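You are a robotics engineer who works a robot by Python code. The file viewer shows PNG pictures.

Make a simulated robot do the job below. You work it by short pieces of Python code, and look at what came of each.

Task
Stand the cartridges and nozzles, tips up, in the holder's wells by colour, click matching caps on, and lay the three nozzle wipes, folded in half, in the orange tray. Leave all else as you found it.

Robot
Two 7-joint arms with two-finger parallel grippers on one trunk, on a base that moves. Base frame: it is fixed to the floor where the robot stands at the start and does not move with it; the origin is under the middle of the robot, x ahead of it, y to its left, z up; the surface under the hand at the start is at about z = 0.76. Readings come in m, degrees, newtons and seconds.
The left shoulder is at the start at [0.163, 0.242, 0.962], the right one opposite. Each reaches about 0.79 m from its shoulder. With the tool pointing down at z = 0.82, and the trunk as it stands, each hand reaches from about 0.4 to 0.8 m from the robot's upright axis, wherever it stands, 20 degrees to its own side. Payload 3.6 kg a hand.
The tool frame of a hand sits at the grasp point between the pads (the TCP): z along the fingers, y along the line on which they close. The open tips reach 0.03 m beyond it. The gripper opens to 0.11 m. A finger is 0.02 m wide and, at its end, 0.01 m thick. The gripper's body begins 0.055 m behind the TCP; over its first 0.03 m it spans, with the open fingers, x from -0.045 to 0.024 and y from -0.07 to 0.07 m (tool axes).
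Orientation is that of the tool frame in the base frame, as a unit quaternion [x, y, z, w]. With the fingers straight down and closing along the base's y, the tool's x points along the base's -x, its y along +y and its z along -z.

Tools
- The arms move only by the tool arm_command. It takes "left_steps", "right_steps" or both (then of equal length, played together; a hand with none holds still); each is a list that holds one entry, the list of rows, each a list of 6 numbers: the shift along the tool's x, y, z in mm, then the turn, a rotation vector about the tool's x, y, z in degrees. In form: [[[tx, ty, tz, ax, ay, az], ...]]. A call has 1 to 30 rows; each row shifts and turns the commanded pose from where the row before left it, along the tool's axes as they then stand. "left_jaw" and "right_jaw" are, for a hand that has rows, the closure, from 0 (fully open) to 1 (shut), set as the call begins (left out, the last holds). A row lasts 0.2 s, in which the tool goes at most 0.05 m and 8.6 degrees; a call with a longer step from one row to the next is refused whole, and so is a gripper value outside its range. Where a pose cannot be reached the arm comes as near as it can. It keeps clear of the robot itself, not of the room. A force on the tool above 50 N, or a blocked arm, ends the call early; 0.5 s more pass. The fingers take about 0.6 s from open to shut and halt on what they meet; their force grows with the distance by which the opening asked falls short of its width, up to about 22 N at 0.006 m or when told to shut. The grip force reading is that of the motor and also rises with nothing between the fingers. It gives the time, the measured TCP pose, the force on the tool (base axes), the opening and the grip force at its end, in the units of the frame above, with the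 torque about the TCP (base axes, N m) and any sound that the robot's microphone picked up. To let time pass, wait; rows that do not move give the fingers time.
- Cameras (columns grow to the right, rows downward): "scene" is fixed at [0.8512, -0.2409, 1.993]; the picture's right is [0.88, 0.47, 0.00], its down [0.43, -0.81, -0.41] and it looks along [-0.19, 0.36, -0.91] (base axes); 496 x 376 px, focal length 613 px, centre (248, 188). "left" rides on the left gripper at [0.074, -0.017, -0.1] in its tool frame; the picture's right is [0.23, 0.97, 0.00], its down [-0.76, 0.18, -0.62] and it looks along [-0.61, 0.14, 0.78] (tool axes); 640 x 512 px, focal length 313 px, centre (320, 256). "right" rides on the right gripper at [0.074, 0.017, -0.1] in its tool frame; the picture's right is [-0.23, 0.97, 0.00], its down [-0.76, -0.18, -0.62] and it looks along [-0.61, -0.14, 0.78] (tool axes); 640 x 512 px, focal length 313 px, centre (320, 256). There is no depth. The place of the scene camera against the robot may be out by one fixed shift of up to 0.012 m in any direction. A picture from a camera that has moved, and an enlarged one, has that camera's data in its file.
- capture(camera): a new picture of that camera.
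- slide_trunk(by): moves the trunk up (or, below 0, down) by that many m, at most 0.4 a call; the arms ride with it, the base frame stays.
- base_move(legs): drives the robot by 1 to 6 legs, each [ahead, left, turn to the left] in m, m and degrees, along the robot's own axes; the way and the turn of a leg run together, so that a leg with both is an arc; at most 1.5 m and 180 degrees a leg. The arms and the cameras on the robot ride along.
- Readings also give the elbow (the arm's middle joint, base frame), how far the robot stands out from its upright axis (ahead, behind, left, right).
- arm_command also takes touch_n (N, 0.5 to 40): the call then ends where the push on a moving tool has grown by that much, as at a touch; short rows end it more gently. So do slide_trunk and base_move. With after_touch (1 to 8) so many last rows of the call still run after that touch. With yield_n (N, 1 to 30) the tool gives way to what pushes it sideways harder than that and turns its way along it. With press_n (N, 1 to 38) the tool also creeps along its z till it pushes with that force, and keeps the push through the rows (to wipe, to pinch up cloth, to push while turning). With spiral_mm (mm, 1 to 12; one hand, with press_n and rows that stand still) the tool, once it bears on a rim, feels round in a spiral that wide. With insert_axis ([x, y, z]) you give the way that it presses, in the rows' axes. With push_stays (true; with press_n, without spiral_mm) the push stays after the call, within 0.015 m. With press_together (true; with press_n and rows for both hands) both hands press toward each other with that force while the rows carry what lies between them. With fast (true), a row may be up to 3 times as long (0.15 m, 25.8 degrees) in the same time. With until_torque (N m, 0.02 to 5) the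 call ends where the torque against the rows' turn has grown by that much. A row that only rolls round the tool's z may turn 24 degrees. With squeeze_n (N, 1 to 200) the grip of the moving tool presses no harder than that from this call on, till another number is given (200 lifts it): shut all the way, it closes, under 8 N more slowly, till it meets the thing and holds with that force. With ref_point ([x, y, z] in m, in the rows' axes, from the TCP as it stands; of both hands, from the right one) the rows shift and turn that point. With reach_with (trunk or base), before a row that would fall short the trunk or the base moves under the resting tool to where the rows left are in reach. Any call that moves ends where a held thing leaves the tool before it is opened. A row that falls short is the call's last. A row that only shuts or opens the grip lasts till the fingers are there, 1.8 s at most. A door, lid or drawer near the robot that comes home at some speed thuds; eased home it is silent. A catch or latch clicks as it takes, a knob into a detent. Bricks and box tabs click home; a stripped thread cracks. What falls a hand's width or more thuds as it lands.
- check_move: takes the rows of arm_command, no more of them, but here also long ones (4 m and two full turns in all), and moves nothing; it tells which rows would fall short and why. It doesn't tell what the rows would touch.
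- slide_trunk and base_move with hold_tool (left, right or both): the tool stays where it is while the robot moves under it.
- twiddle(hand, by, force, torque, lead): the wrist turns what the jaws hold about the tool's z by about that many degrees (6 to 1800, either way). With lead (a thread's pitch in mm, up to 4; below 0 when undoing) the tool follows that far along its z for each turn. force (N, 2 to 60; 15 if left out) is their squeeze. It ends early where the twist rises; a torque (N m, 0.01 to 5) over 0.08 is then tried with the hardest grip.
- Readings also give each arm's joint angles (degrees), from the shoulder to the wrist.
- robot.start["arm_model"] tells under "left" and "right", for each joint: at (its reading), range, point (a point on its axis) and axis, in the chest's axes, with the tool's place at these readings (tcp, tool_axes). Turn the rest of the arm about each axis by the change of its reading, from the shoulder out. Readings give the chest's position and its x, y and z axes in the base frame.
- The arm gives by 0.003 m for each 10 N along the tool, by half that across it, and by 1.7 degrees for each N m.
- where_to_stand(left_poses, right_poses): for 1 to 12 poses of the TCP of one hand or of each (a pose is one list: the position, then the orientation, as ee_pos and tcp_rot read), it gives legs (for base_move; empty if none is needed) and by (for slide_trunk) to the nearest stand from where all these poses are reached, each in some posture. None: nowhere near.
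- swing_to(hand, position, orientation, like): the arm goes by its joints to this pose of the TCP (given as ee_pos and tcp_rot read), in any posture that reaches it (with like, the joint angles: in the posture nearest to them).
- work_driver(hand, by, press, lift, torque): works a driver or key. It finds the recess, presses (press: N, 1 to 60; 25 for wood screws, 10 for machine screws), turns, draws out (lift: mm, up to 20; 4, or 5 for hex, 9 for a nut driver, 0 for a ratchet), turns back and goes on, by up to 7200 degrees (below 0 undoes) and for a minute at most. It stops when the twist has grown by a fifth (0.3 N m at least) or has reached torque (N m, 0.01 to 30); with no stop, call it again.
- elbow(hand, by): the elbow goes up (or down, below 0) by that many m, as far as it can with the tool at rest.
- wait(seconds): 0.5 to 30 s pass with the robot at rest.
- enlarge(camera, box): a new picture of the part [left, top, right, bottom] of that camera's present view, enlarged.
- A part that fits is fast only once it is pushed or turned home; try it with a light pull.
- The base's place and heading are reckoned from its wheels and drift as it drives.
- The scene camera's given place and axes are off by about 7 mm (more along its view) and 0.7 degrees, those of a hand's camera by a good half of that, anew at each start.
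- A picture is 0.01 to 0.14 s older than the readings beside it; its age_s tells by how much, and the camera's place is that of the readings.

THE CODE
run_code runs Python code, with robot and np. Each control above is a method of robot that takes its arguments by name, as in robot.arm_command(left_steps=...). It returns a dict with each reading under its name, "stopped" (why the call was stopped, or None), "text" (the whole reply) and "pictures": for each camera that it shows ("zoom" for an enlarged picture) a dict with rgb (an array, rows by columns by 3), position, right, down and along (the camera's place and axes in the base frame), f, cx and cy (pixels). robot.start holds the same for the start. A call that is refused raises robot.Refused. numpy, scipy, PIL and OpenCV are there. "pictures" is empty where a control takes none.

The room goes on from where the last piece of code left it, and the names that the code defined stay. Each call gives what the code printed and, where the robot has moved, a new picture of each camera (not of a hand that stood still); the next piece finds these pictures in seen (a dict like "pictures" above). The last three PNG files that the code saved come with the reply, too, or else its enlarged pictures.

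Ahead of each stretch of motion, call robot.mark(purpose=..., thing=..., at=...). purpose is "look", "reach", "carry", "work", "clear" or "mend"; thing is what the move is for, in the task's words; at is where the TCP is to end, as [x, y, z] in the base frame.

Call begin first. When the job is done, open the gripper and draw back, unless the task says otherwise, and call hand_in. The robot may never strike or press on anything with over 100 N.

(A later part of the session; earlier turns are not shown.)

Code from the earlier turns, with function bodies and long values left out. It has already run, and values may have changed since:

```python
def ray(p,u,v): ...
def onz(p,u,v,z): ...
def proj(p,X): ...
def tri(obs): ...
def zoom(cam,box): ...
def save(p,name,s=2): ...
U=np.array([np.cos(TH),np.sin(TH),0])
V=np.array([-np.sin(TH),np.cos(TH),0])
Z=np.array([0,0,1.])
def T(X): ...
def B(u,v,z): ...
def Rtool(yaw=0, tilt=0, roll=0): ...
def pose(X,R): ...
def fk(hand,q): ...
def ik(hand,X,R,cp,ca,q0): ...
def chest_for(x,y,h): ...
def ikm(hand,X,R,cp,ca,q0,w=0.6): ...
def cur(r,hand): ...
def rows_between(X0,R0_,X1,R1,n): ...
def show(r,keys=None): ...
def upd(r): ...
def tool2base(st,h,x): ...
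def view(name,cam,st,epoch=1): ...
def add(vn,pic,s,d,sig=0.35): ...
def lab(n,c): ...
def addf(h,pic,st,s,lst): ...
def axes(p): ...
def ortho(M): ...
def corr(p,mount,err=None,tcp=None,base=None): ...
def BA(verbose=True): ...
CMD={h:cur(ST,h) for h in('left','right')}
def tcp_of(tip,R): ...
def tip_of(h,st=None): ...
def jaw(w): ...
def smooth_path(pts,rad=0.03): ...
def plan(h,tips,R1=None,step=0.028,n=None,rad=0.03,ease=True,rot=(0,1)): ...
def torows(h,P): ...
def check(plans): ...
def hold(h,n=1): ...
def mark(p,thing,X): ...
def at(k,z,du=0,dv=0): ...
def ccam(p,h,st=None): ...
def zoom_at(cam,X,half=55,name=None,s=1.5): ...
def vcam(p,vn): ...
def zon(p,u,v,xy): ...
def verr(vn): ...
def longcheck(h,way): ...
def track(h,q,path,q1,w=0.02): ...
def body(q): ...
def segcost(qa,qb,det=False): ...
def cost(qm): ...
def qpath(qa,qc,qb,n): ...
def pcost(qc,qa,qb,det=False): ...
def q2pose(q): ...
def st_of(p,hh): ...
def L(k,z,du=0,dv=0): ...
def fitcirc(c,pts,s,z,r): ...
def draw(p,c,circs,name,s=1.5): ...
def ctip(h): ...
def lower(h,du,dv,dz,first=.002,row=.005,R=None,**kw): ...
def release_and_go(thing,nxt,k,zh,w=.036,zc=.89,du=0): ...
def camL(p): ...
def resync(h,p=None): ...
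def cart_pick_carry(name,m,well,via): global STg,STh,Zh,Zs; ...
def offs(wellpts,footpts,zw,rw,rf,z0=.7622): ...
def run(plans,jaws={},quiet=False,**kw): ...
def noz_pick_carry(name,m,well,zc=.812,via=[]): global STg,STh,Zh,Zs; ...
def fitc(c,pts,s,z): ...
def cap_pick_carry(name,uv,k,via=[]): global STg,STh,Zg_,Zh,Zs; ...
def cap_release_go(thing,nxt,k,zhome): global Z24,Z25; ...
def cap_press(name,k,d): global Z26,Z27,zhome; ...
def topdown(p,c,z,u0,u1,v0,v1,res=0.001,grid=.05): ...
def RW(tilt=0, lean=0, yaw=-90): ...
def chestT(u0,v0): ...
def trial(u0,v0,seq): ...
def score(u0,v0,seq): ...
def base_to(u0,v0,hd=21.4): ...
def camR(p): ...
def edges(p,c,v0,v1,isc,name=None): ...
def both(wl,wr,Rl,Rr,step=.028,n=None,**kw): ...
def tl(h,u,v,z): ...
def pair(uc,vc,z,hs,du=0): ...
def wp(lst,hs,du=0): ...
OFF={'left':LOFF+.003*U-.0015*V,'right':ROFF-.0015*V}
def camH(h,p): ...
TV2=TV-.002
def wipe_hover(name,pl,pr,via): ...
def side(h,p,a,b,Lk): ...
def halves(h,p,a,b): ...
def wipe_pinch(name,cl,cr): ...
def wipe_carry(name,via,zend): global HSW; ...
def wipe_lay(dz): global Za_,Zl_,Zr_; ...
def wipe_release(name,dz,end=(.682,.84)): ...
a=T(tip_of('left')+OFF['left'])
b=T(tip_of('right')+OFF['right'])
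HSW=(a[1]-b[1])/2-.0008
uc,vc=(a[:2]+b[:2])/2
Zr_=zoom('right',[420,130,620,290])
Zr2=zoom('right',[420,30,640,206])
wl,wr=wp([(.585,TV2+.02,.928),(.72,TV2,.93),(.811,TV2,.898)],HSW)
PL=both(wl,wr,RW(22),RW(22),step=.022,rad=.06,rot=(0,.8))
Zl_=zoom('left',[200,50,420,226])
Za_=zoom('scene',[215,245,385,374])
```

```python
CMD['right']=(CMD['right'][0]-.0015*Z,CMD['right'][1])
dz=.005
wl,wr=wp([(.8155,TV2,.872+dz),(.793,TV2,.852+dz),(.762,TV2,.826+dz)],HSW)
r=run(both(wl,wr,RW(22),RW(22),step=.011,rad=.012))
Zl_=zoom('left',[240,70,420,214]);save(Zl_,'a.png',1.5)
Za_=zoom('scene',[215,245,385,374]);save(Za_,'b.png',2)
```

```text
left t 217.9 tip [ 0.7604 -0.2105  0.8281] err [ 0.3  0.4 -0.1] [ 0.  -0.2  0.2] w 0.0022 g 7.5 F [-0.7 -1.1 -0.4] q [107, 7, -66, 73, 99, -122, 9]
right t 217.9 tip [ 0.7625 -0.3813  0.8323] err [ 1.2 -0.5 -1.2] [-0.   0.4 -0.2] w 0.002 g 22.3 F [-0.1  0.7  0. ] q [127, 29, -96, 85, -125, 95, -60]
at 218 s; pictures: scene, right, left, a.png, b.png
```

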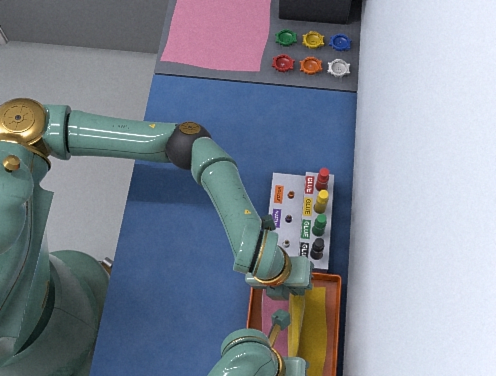

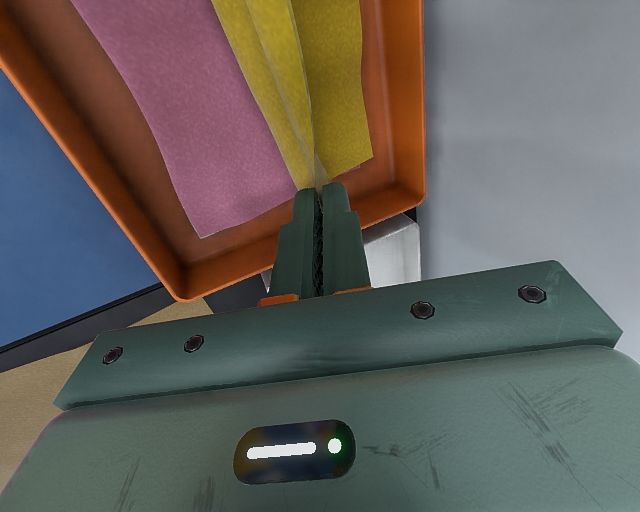

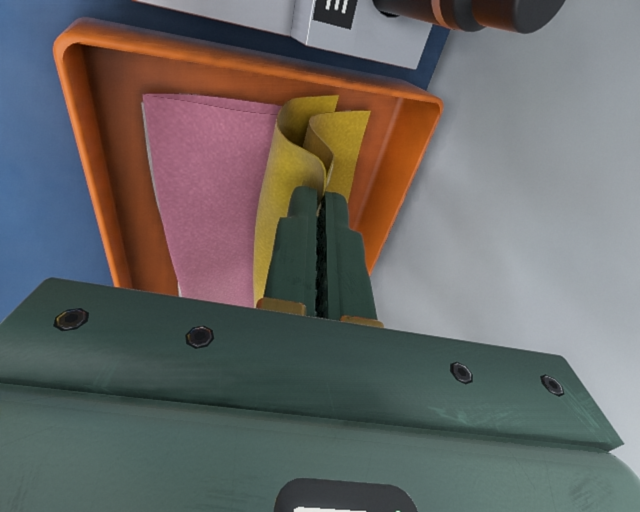

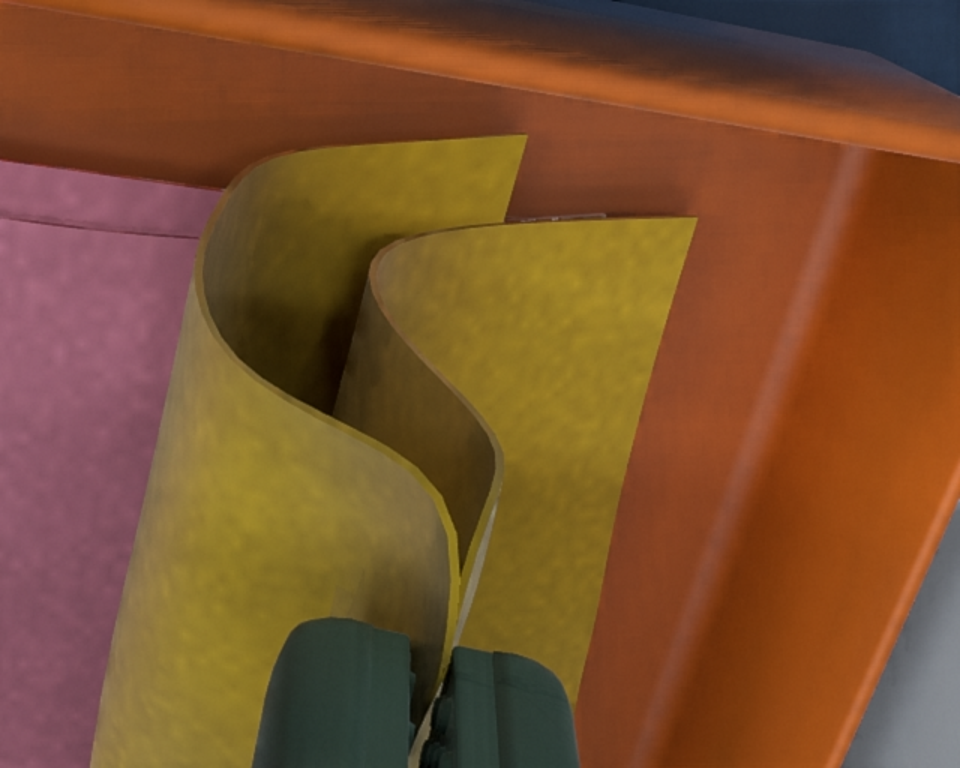

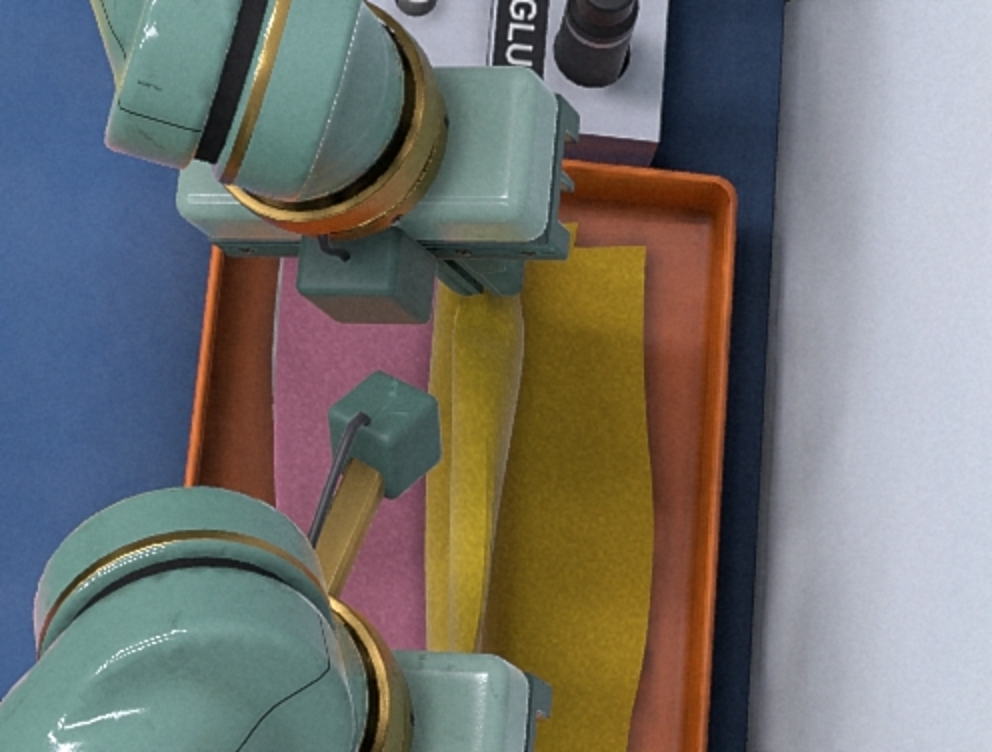

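```python
cl=camH('left',Zl_);print('lower corner',T(onz(cl,528/1.5,135/1.5,.769)),'upper',T(onz(cl,697/1.5,218/1.5,.771)))
Z1_=zoom('scene',[268,272,338,325]);save(Z1_,'a.png',2)
Z2_=zoom('left',[240,150,360,246]);save(Z2_,'b.png',1.5)
Z3_=zoom('right',[230,60,410,204]);save(Z3_,'c.png',1.5)
```

```text
lower corner [ 0.7914 -0.1762  0.769 ] upper [ 0.8139 -0.1815  0.771 ]
at 218 s; pictures: a.png, b.png, c.png
```

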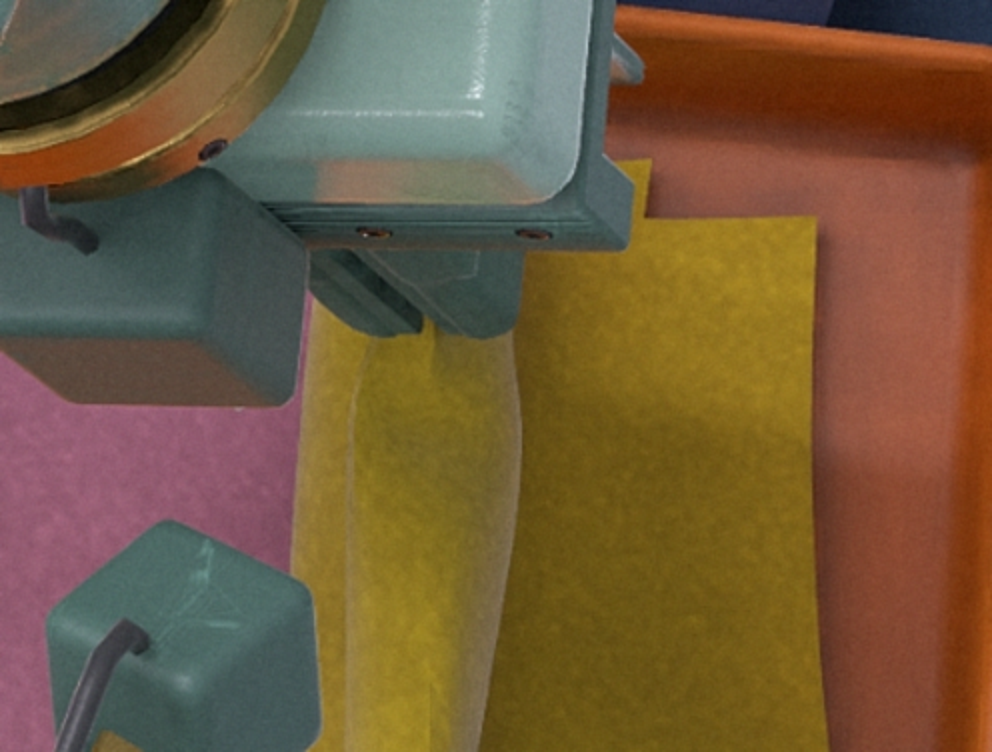

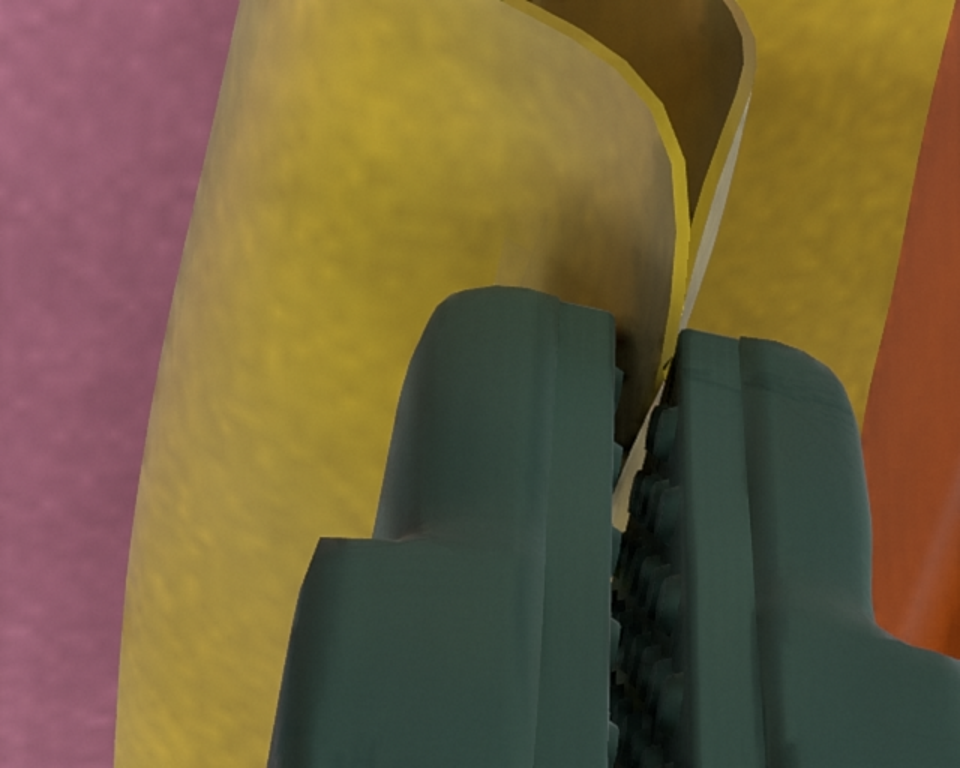

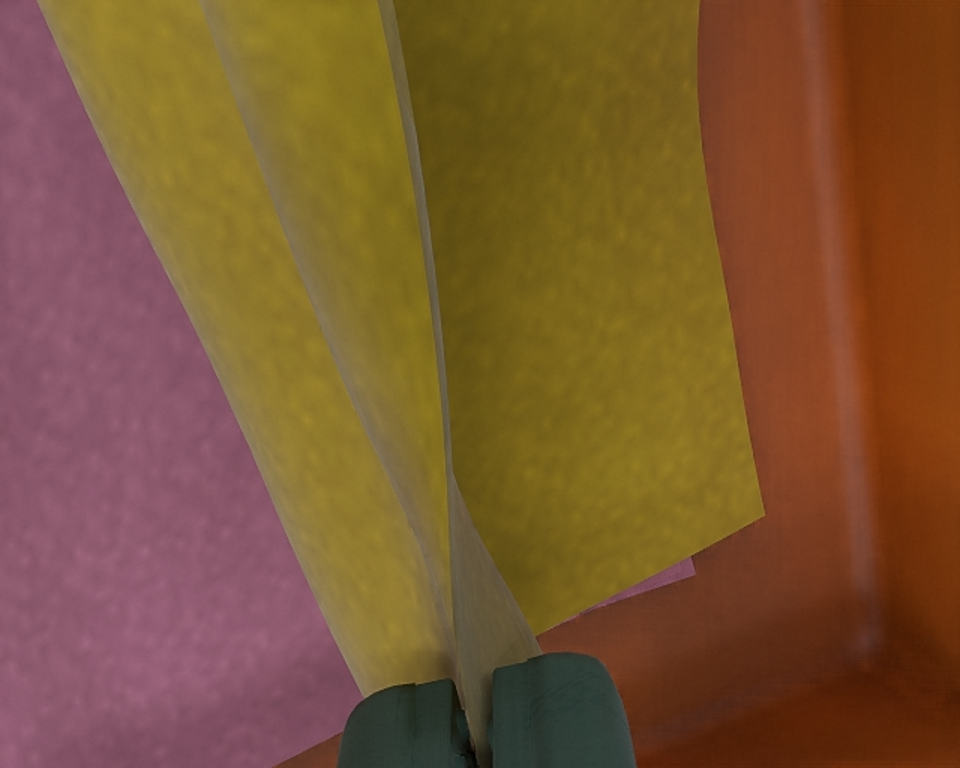

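```python
wl,wr=wp([(.732,TV2,.804),(.714,TV2,.783)],HSW)
r=run(both(wl,wr,RW(22),RW(22),step=.012,rad=.015))
Zl0=zoom('left',[230,90,530,330]);save(Zl0,'a.png',1.5)
mark('mend','yellow nozzle wipe',CMD['left'][0])
r=run({'left':hold('left')},{'left':jaw(.013)})
Zl_=zoom('left',[230,90,530,330]);save(Zl_,'b.png',1.5)
Zl2=zoom('left',[260,130,380,226]);save(Zl2,'c.png',1.5)
```

```text
left t 219.6 tip [ 0.7128 -0.2107  0.7803] err [0.8 0.4 0.1] [-0.1 -0.2  0.1] w 0.0022 g 7.6 F [-0.6 -1.   0.4] q [102, 13, -70, 89, 98, -122, 19]
right t 219.6 tip [ 0.714  -0.3811  0.7844] err [ 0.7 -0.2 -1.1] [-0.1  0.3 -0.2] w 0.002 g 21.9 F [-0.1  0.6  0.1] q [123, 34, -98, 100, -131, 93, -49]
left t 220.2 tip [ 0.7127 -0.2107  0.7804] err [0.7 0.4 0.2] [-0.1 -0.1  0.1] w 0.0132 g 0.1 F [-0.6 -0.3  0.1] q [102, 13, -70, 89, 98, -122, 19]
at 220 s; pictures: scene, right, left, a.png, b.png, c.png
```

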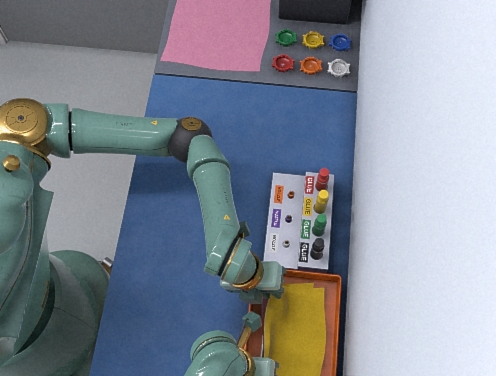

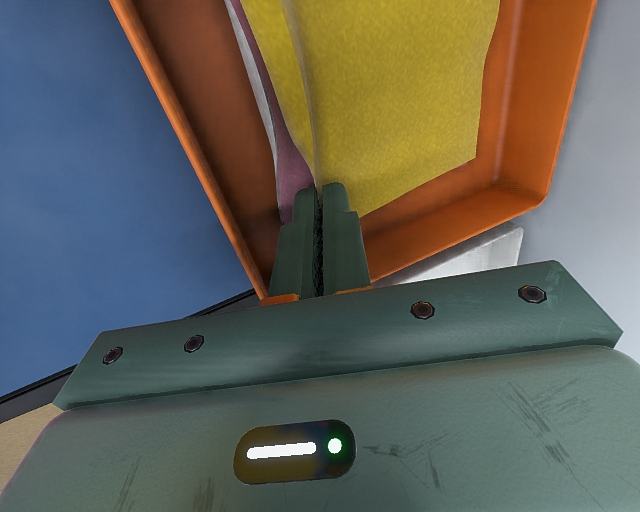

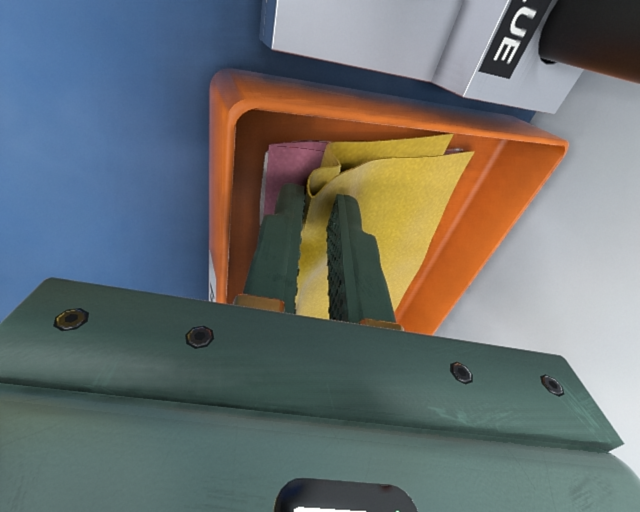

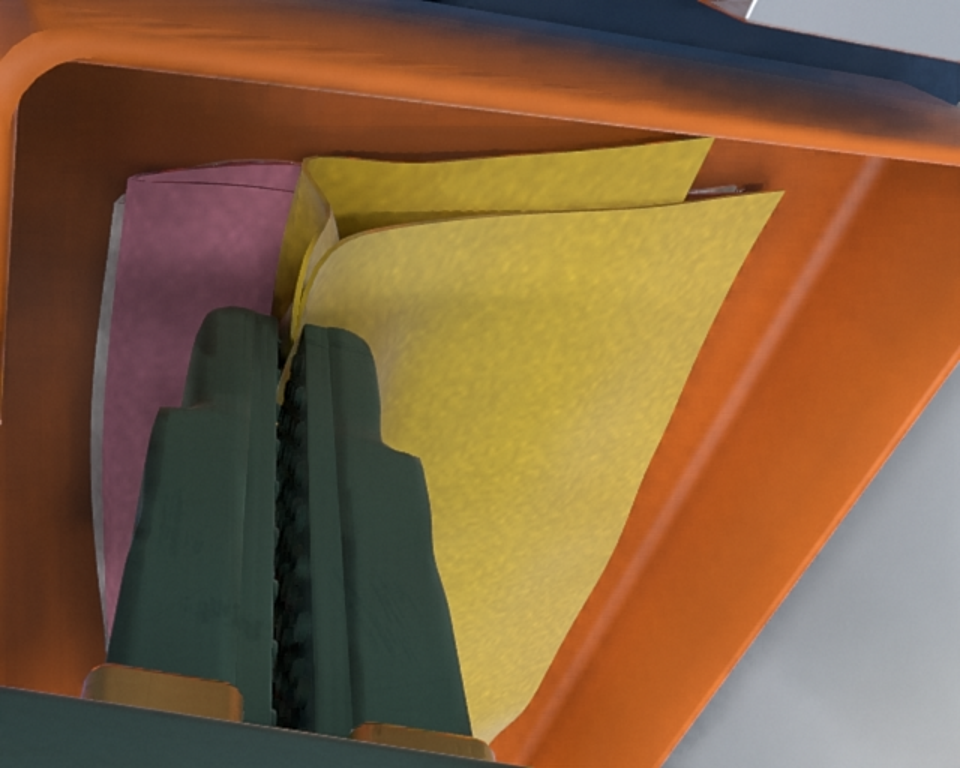

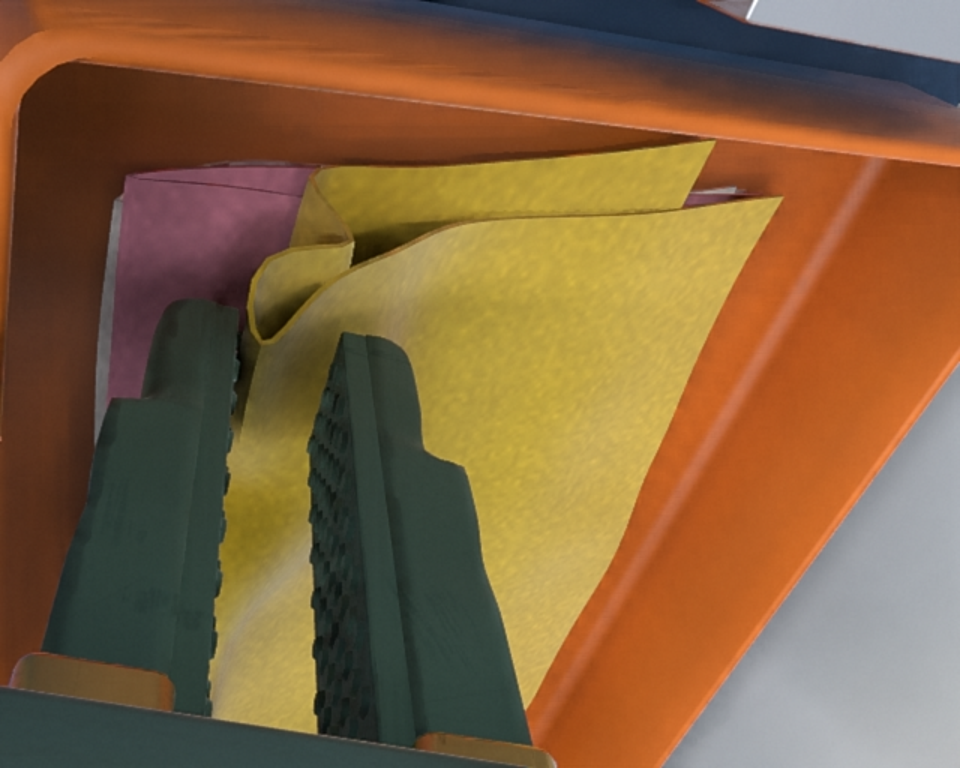

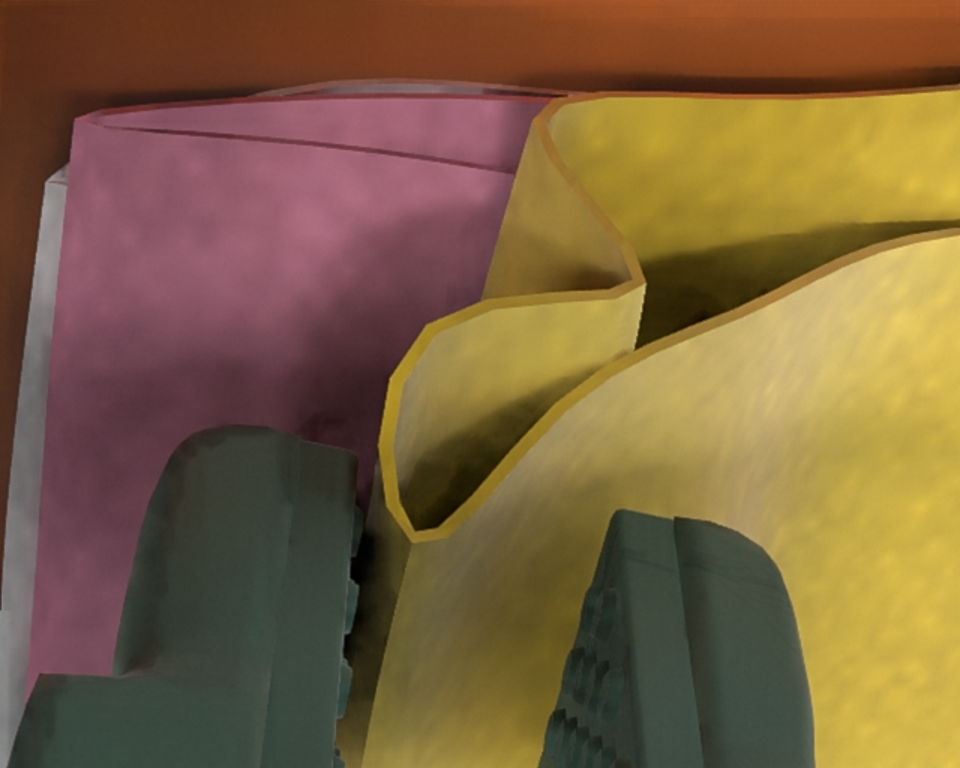

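```python
cl=camH('left',Zl2)
def onv(c,u,v,vv):
    o,d=ray(c,u,v);return T(o+d*(vv-o@V)/(d@V))
for nm,px in dict(apex=(418,540),loop=(388,400),z1=(640,285),z0=(538,120),up=(620,370)).items(): print(nm,onv(cl,px[0]/1.5,px[1]/1.5,-.184),onv(cl,px[0]/1.5,px[1]/1.5,-.188))
print('tip',T(tip_of('left')+OFF['left']))
Z1_=zoom('scene',[245,268,335,336]);save(Z1_,'a.png',2)
Z3_=zoom('right',[200,0,420,176]);save(Z3_,'b.png',1.5)
```

```text
apex [ 0.6909 -0.184   0.8201] [ 0.6943 -0.188   0.8134]
loop [ 0.6938 -0.184   0.809 ] [ 0.6975 -0.188   0.8013]
z1 [ 0.7113 -0.184   0.7968] [ 0.7166 -0.188   0.788 ]
z0 [ 0.7143 -0.184   0.7771] [ 0.7199 -0.188   0.7666]
up [ 0.7062 -0.184   0.8056] [ 0.711  -0.188   0.7976]
tip [ 0.7147 -0.2132  0.7832]
at 220 s; pictures: a.png, b.png
```

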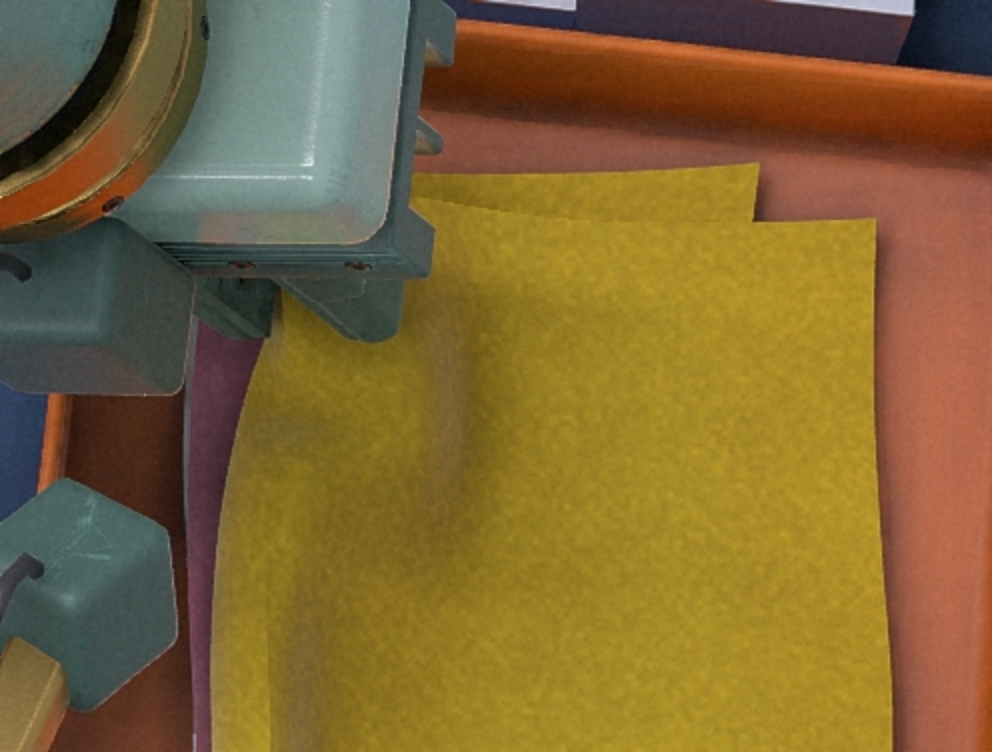

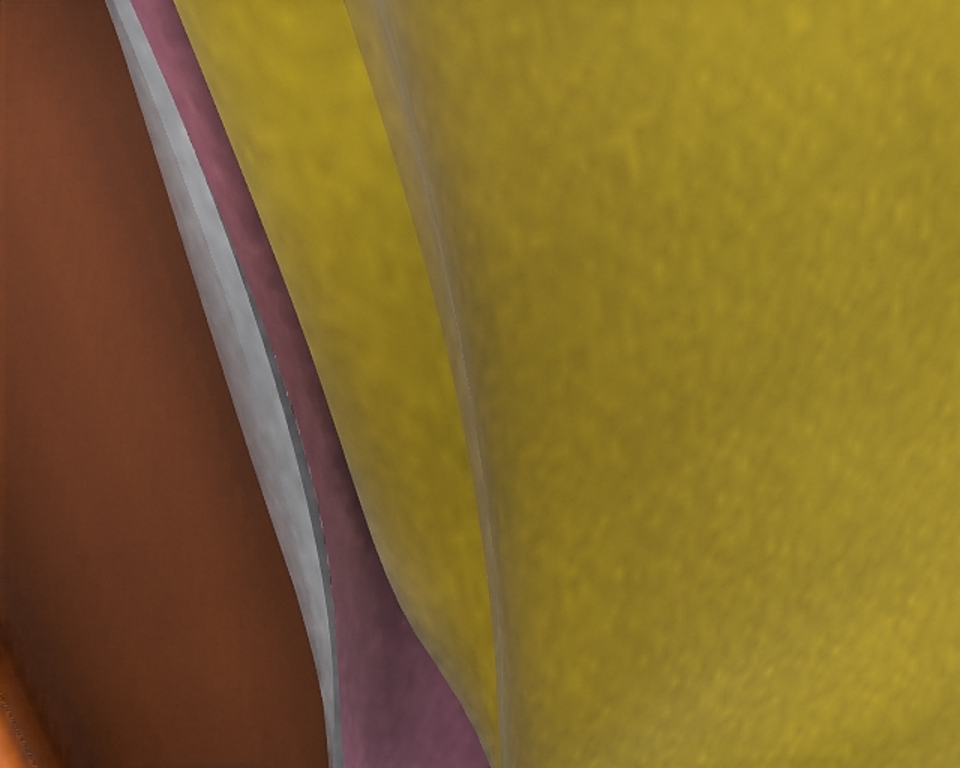

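```python
mark('mend','yellow nozzle wipe',tcp_of(tl('left',.811,TV2+HSW,.895),RW(22)))
r=run({'left':hold('left')},{'left':1})
Zl0=zoom('left',[230,90,470,282]);save(Zl0,'a.png',1.5)
```

```text
left t 220.8 tip [ 0.7123 -0.2108  0.7807] err [0.4 0.3 0.5] [-0.1  0.   0.1] w 0.002 g 21.9 F [-0.5 -0.5  0.1] q [102, 13, -70, 89, 98, -122, 19]
at 221 s; pictures: scene, left, a.png
```

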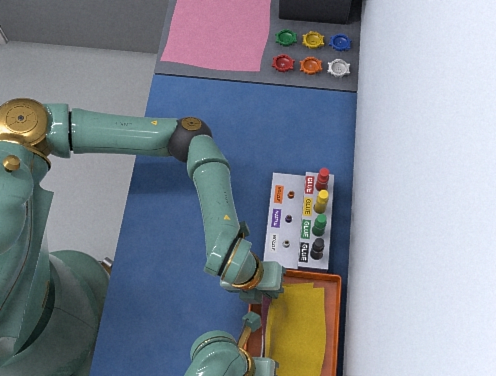

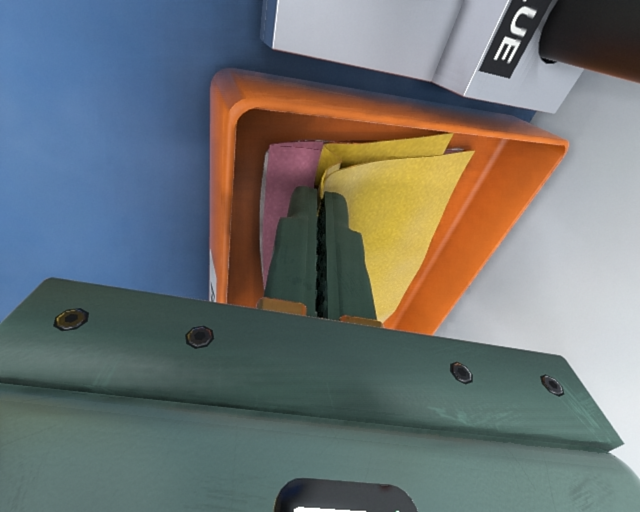

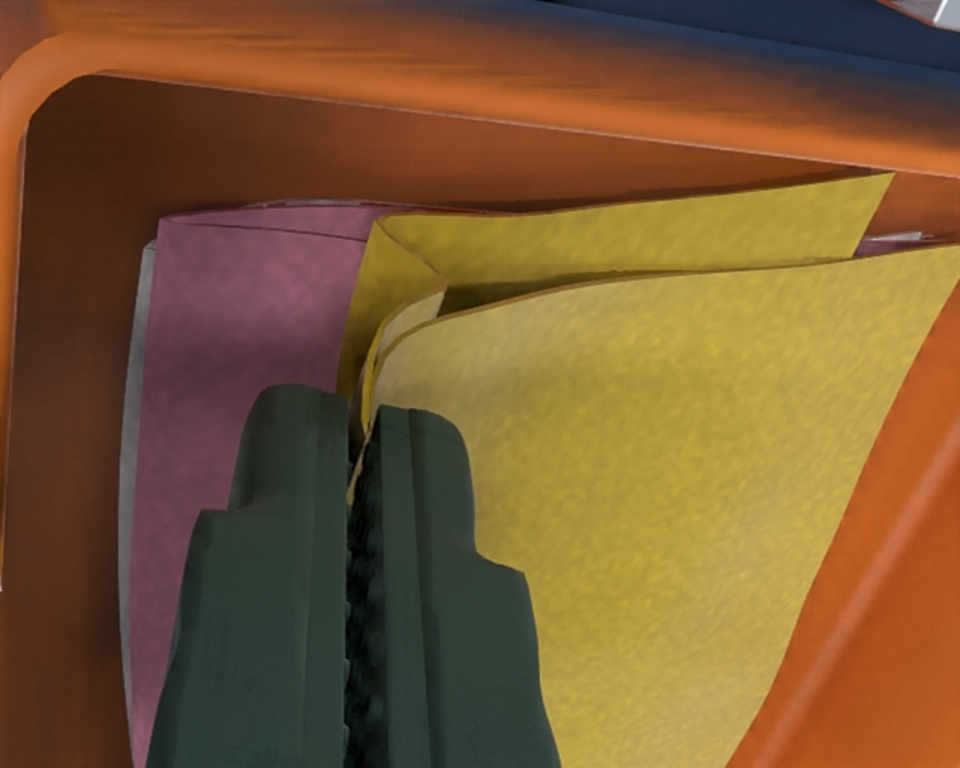

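```python
wl,wr=wp([(.726,TV2,.804),(.757,TV2,.836)],HSW)
r=run(both(wl,wr,RW(22),RW(22),step=.013,rad=.015))
Zl0=zoom('left',[220,70,440,246]);save(Zl0,'a.png',1.5)
Z1_=zoom('scene',[235,262,355,353]);save(Z1_,'b.png',2)
```

```text
left t 222.6 tip [ 0.7554 -0.2101  0.8334] err [0.5 0.9 0.2] [-0.1  0.   0.1] w 0.002 g 22.3 F [-0.7 -0.7 -0.1] q [108, 8, -67, 74, 101, -122, 10]
right t 222.6 tip [ 0.7575 -0.3815  0.8374] err [ 1.2 -0.6 -1.1] [-0.   0.4 -0. ] w 0.002 g 22.3 F [-0.2  0.7 -0.2] q [128, 29, -97, 86, -125, 95, -60]
at 223 s; pictures: scene, right, left, a.png, b.png
```

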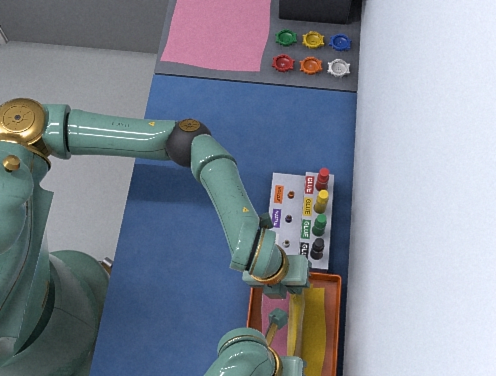

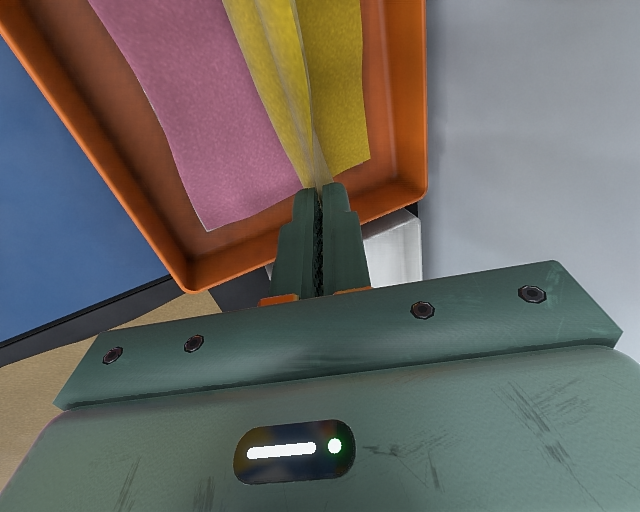

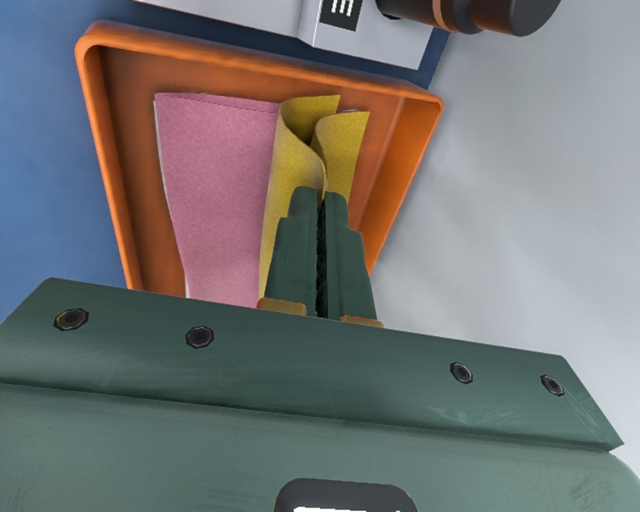

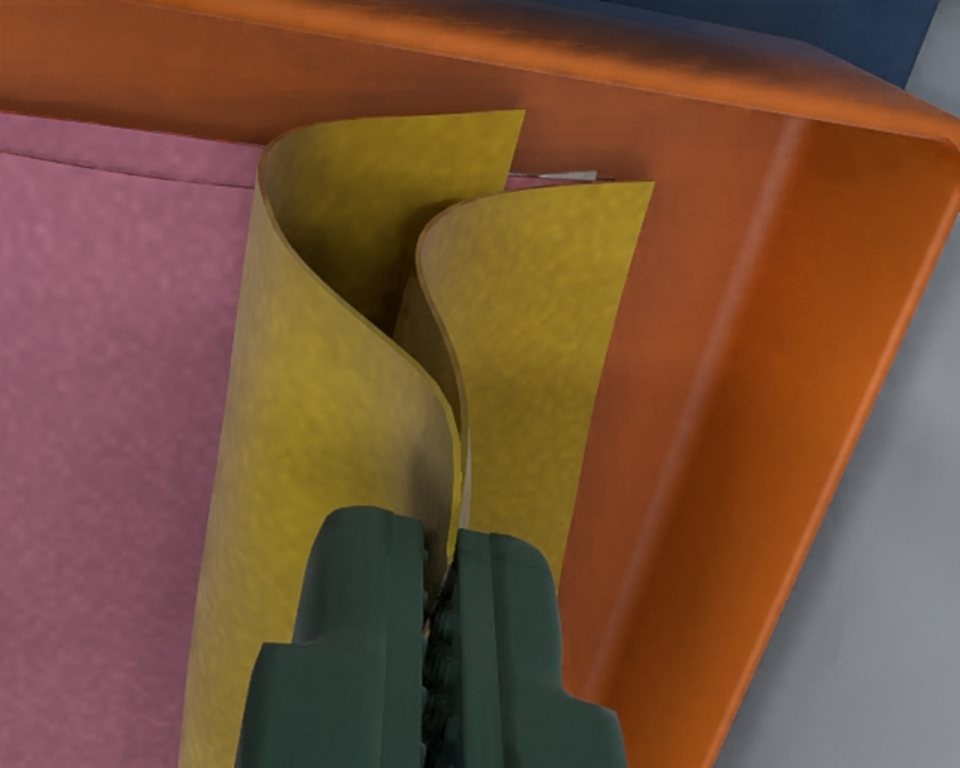

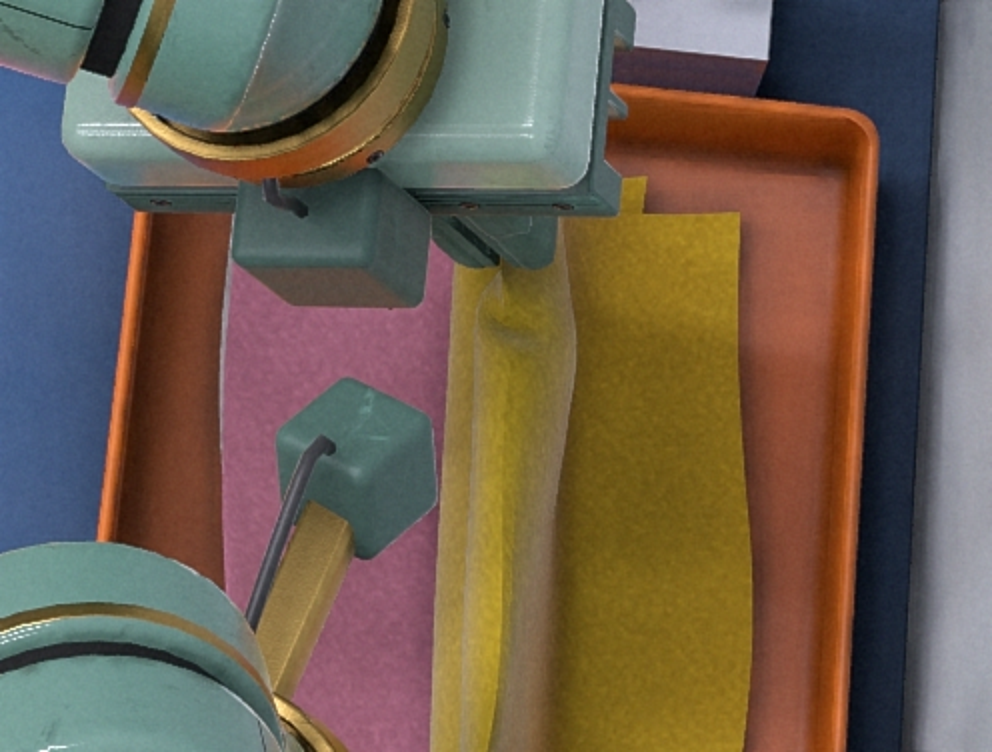

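```python
HSW-=.0012
wl,wr=wp([(.79,TV2,.868),(.811,TV2,.897)],HSW)
r=run(both(wl,wr,RW(22),RW(22),step=.013,rad=.015))
Zl0=zoom('left',[200,50,420,226]);save(Zl0,'a.png',1.5)
Z1_=zoom('scene',[235,262,355,353]);save(Z1_,'b.png',2)
```

```text
left t 224.8 tip [ 0.8089 -0.2115  0.8943] err [-0.1  0.8  0.1] [-0.1 -0.1  0.1] w 0.002 g 21.4 F [-0.5 -0.4 -0.2] q [117, -2, -62, 47, 97, -119, -7]
right t 224.8 tip [ 0.8119 -0.3792  0.8986] err [ 1.6  0.4 -0.9] [-0.   0.4 -0. ] w 0.002 g 22.2 F [-0.1  0.   0.1] q [132, 19, -97, 63, -120, 99, -76]
at 226 s; pictures: scene, right, left, a.png, b.png
```

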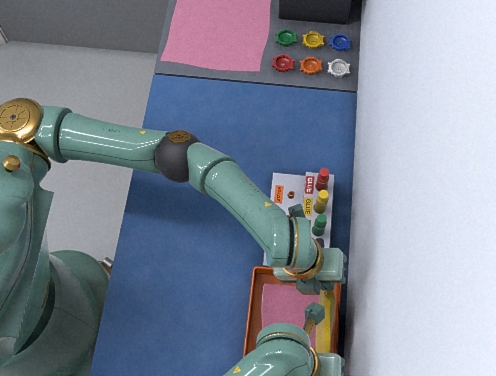

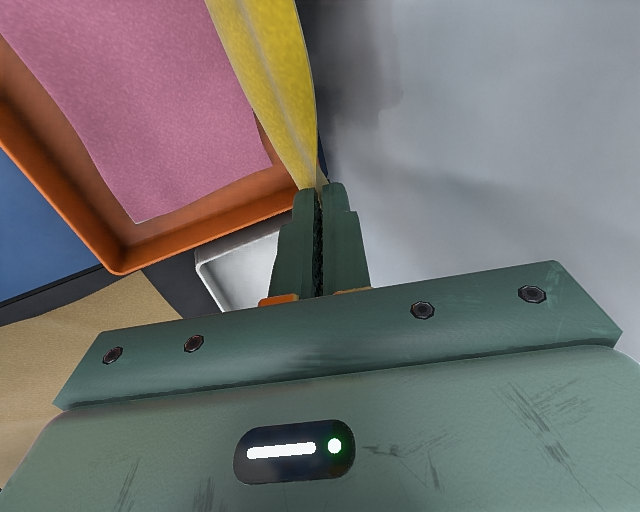

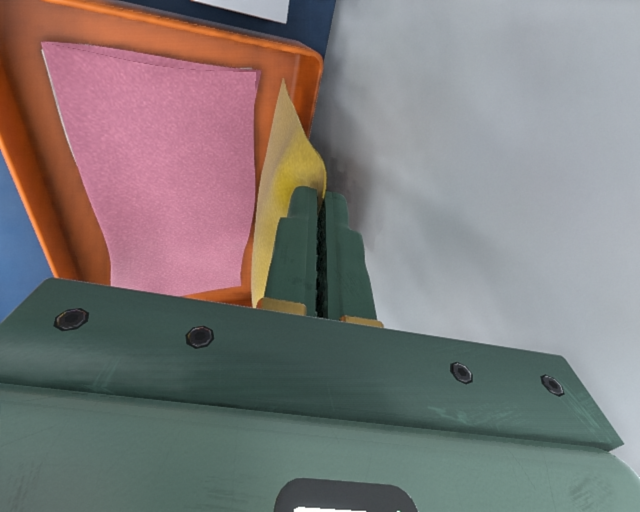

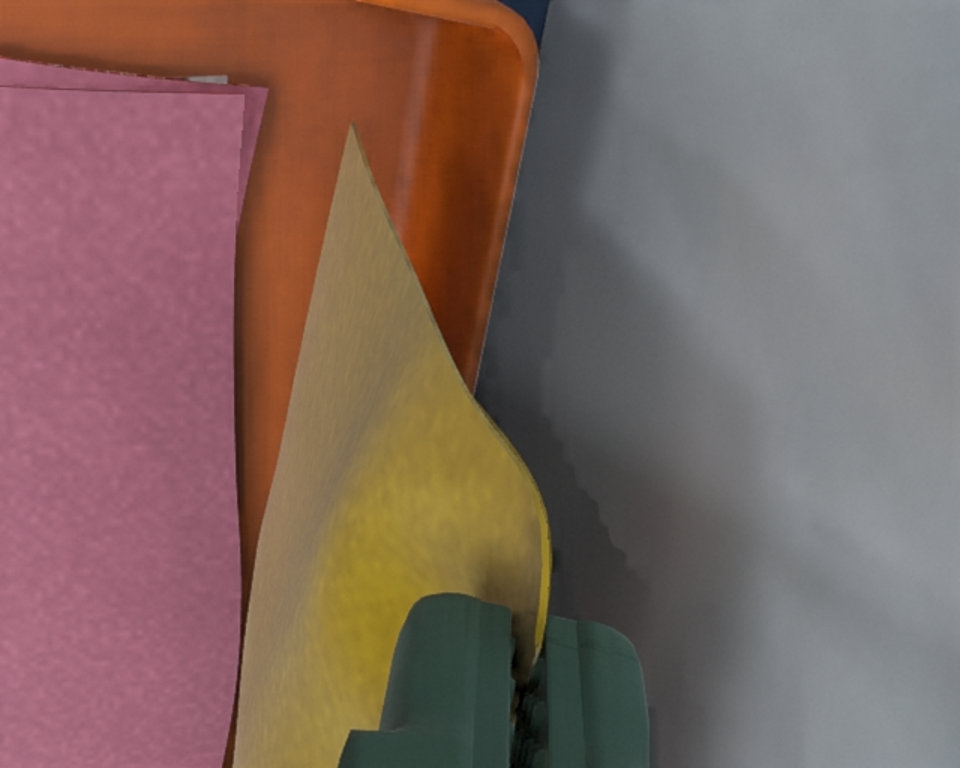

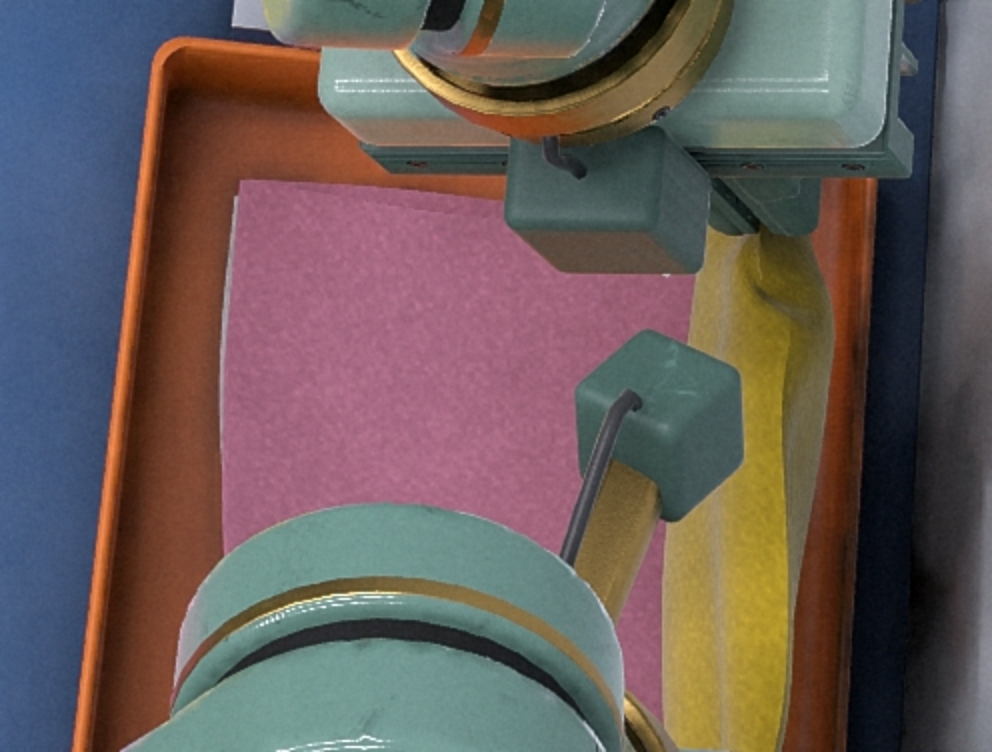

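```python
mark('carry','yellow nozzle wipe',tcp_of(tl('left',.711,TV2+HSW,.784),RW(22)))
dz=.004
wl,wr=wp([(.812,TV2,.872+dz),(.791,TV2,.852+dz),(.762,TV2,.826+dz)],HSW)
r=run(both(wl,wr,RW(22),RW(22),step=.011,rad=.012))
Zl_=zoom('left',[240,70,420,214]);save(Zl_,'a.png',1.5)
Z3_=zoom('right',[230,60,410,204]);save(Z3_,'b.png',1.5)
Z1_=zoom('scene',[235,275,365,374]);save(Z1_,'c.png',2)
```

```text
left t 228.3 tip [ 0.7606 -0.2116  0.8274] err [0.7 0.6 0.2] [-0.1  0.   0.1] w 0.002 g 22.2 F [-0.5 -0.4 -0.3] q [107, 7, -66, 73, 99, -122, 9]
right t 228.3 tip [ 0.762  -0.3808  0.831 ] err [ 0.8 -1.2 -1.5] [-0.   0.4 -0.2] w 0.002 g 21.8 F [-0.2  0.1  0.1] q [126, 29, -96, 85, -126, 96, -60]
at 228 s; pictures: scene, right, left, a.png, b.png, c.png
```

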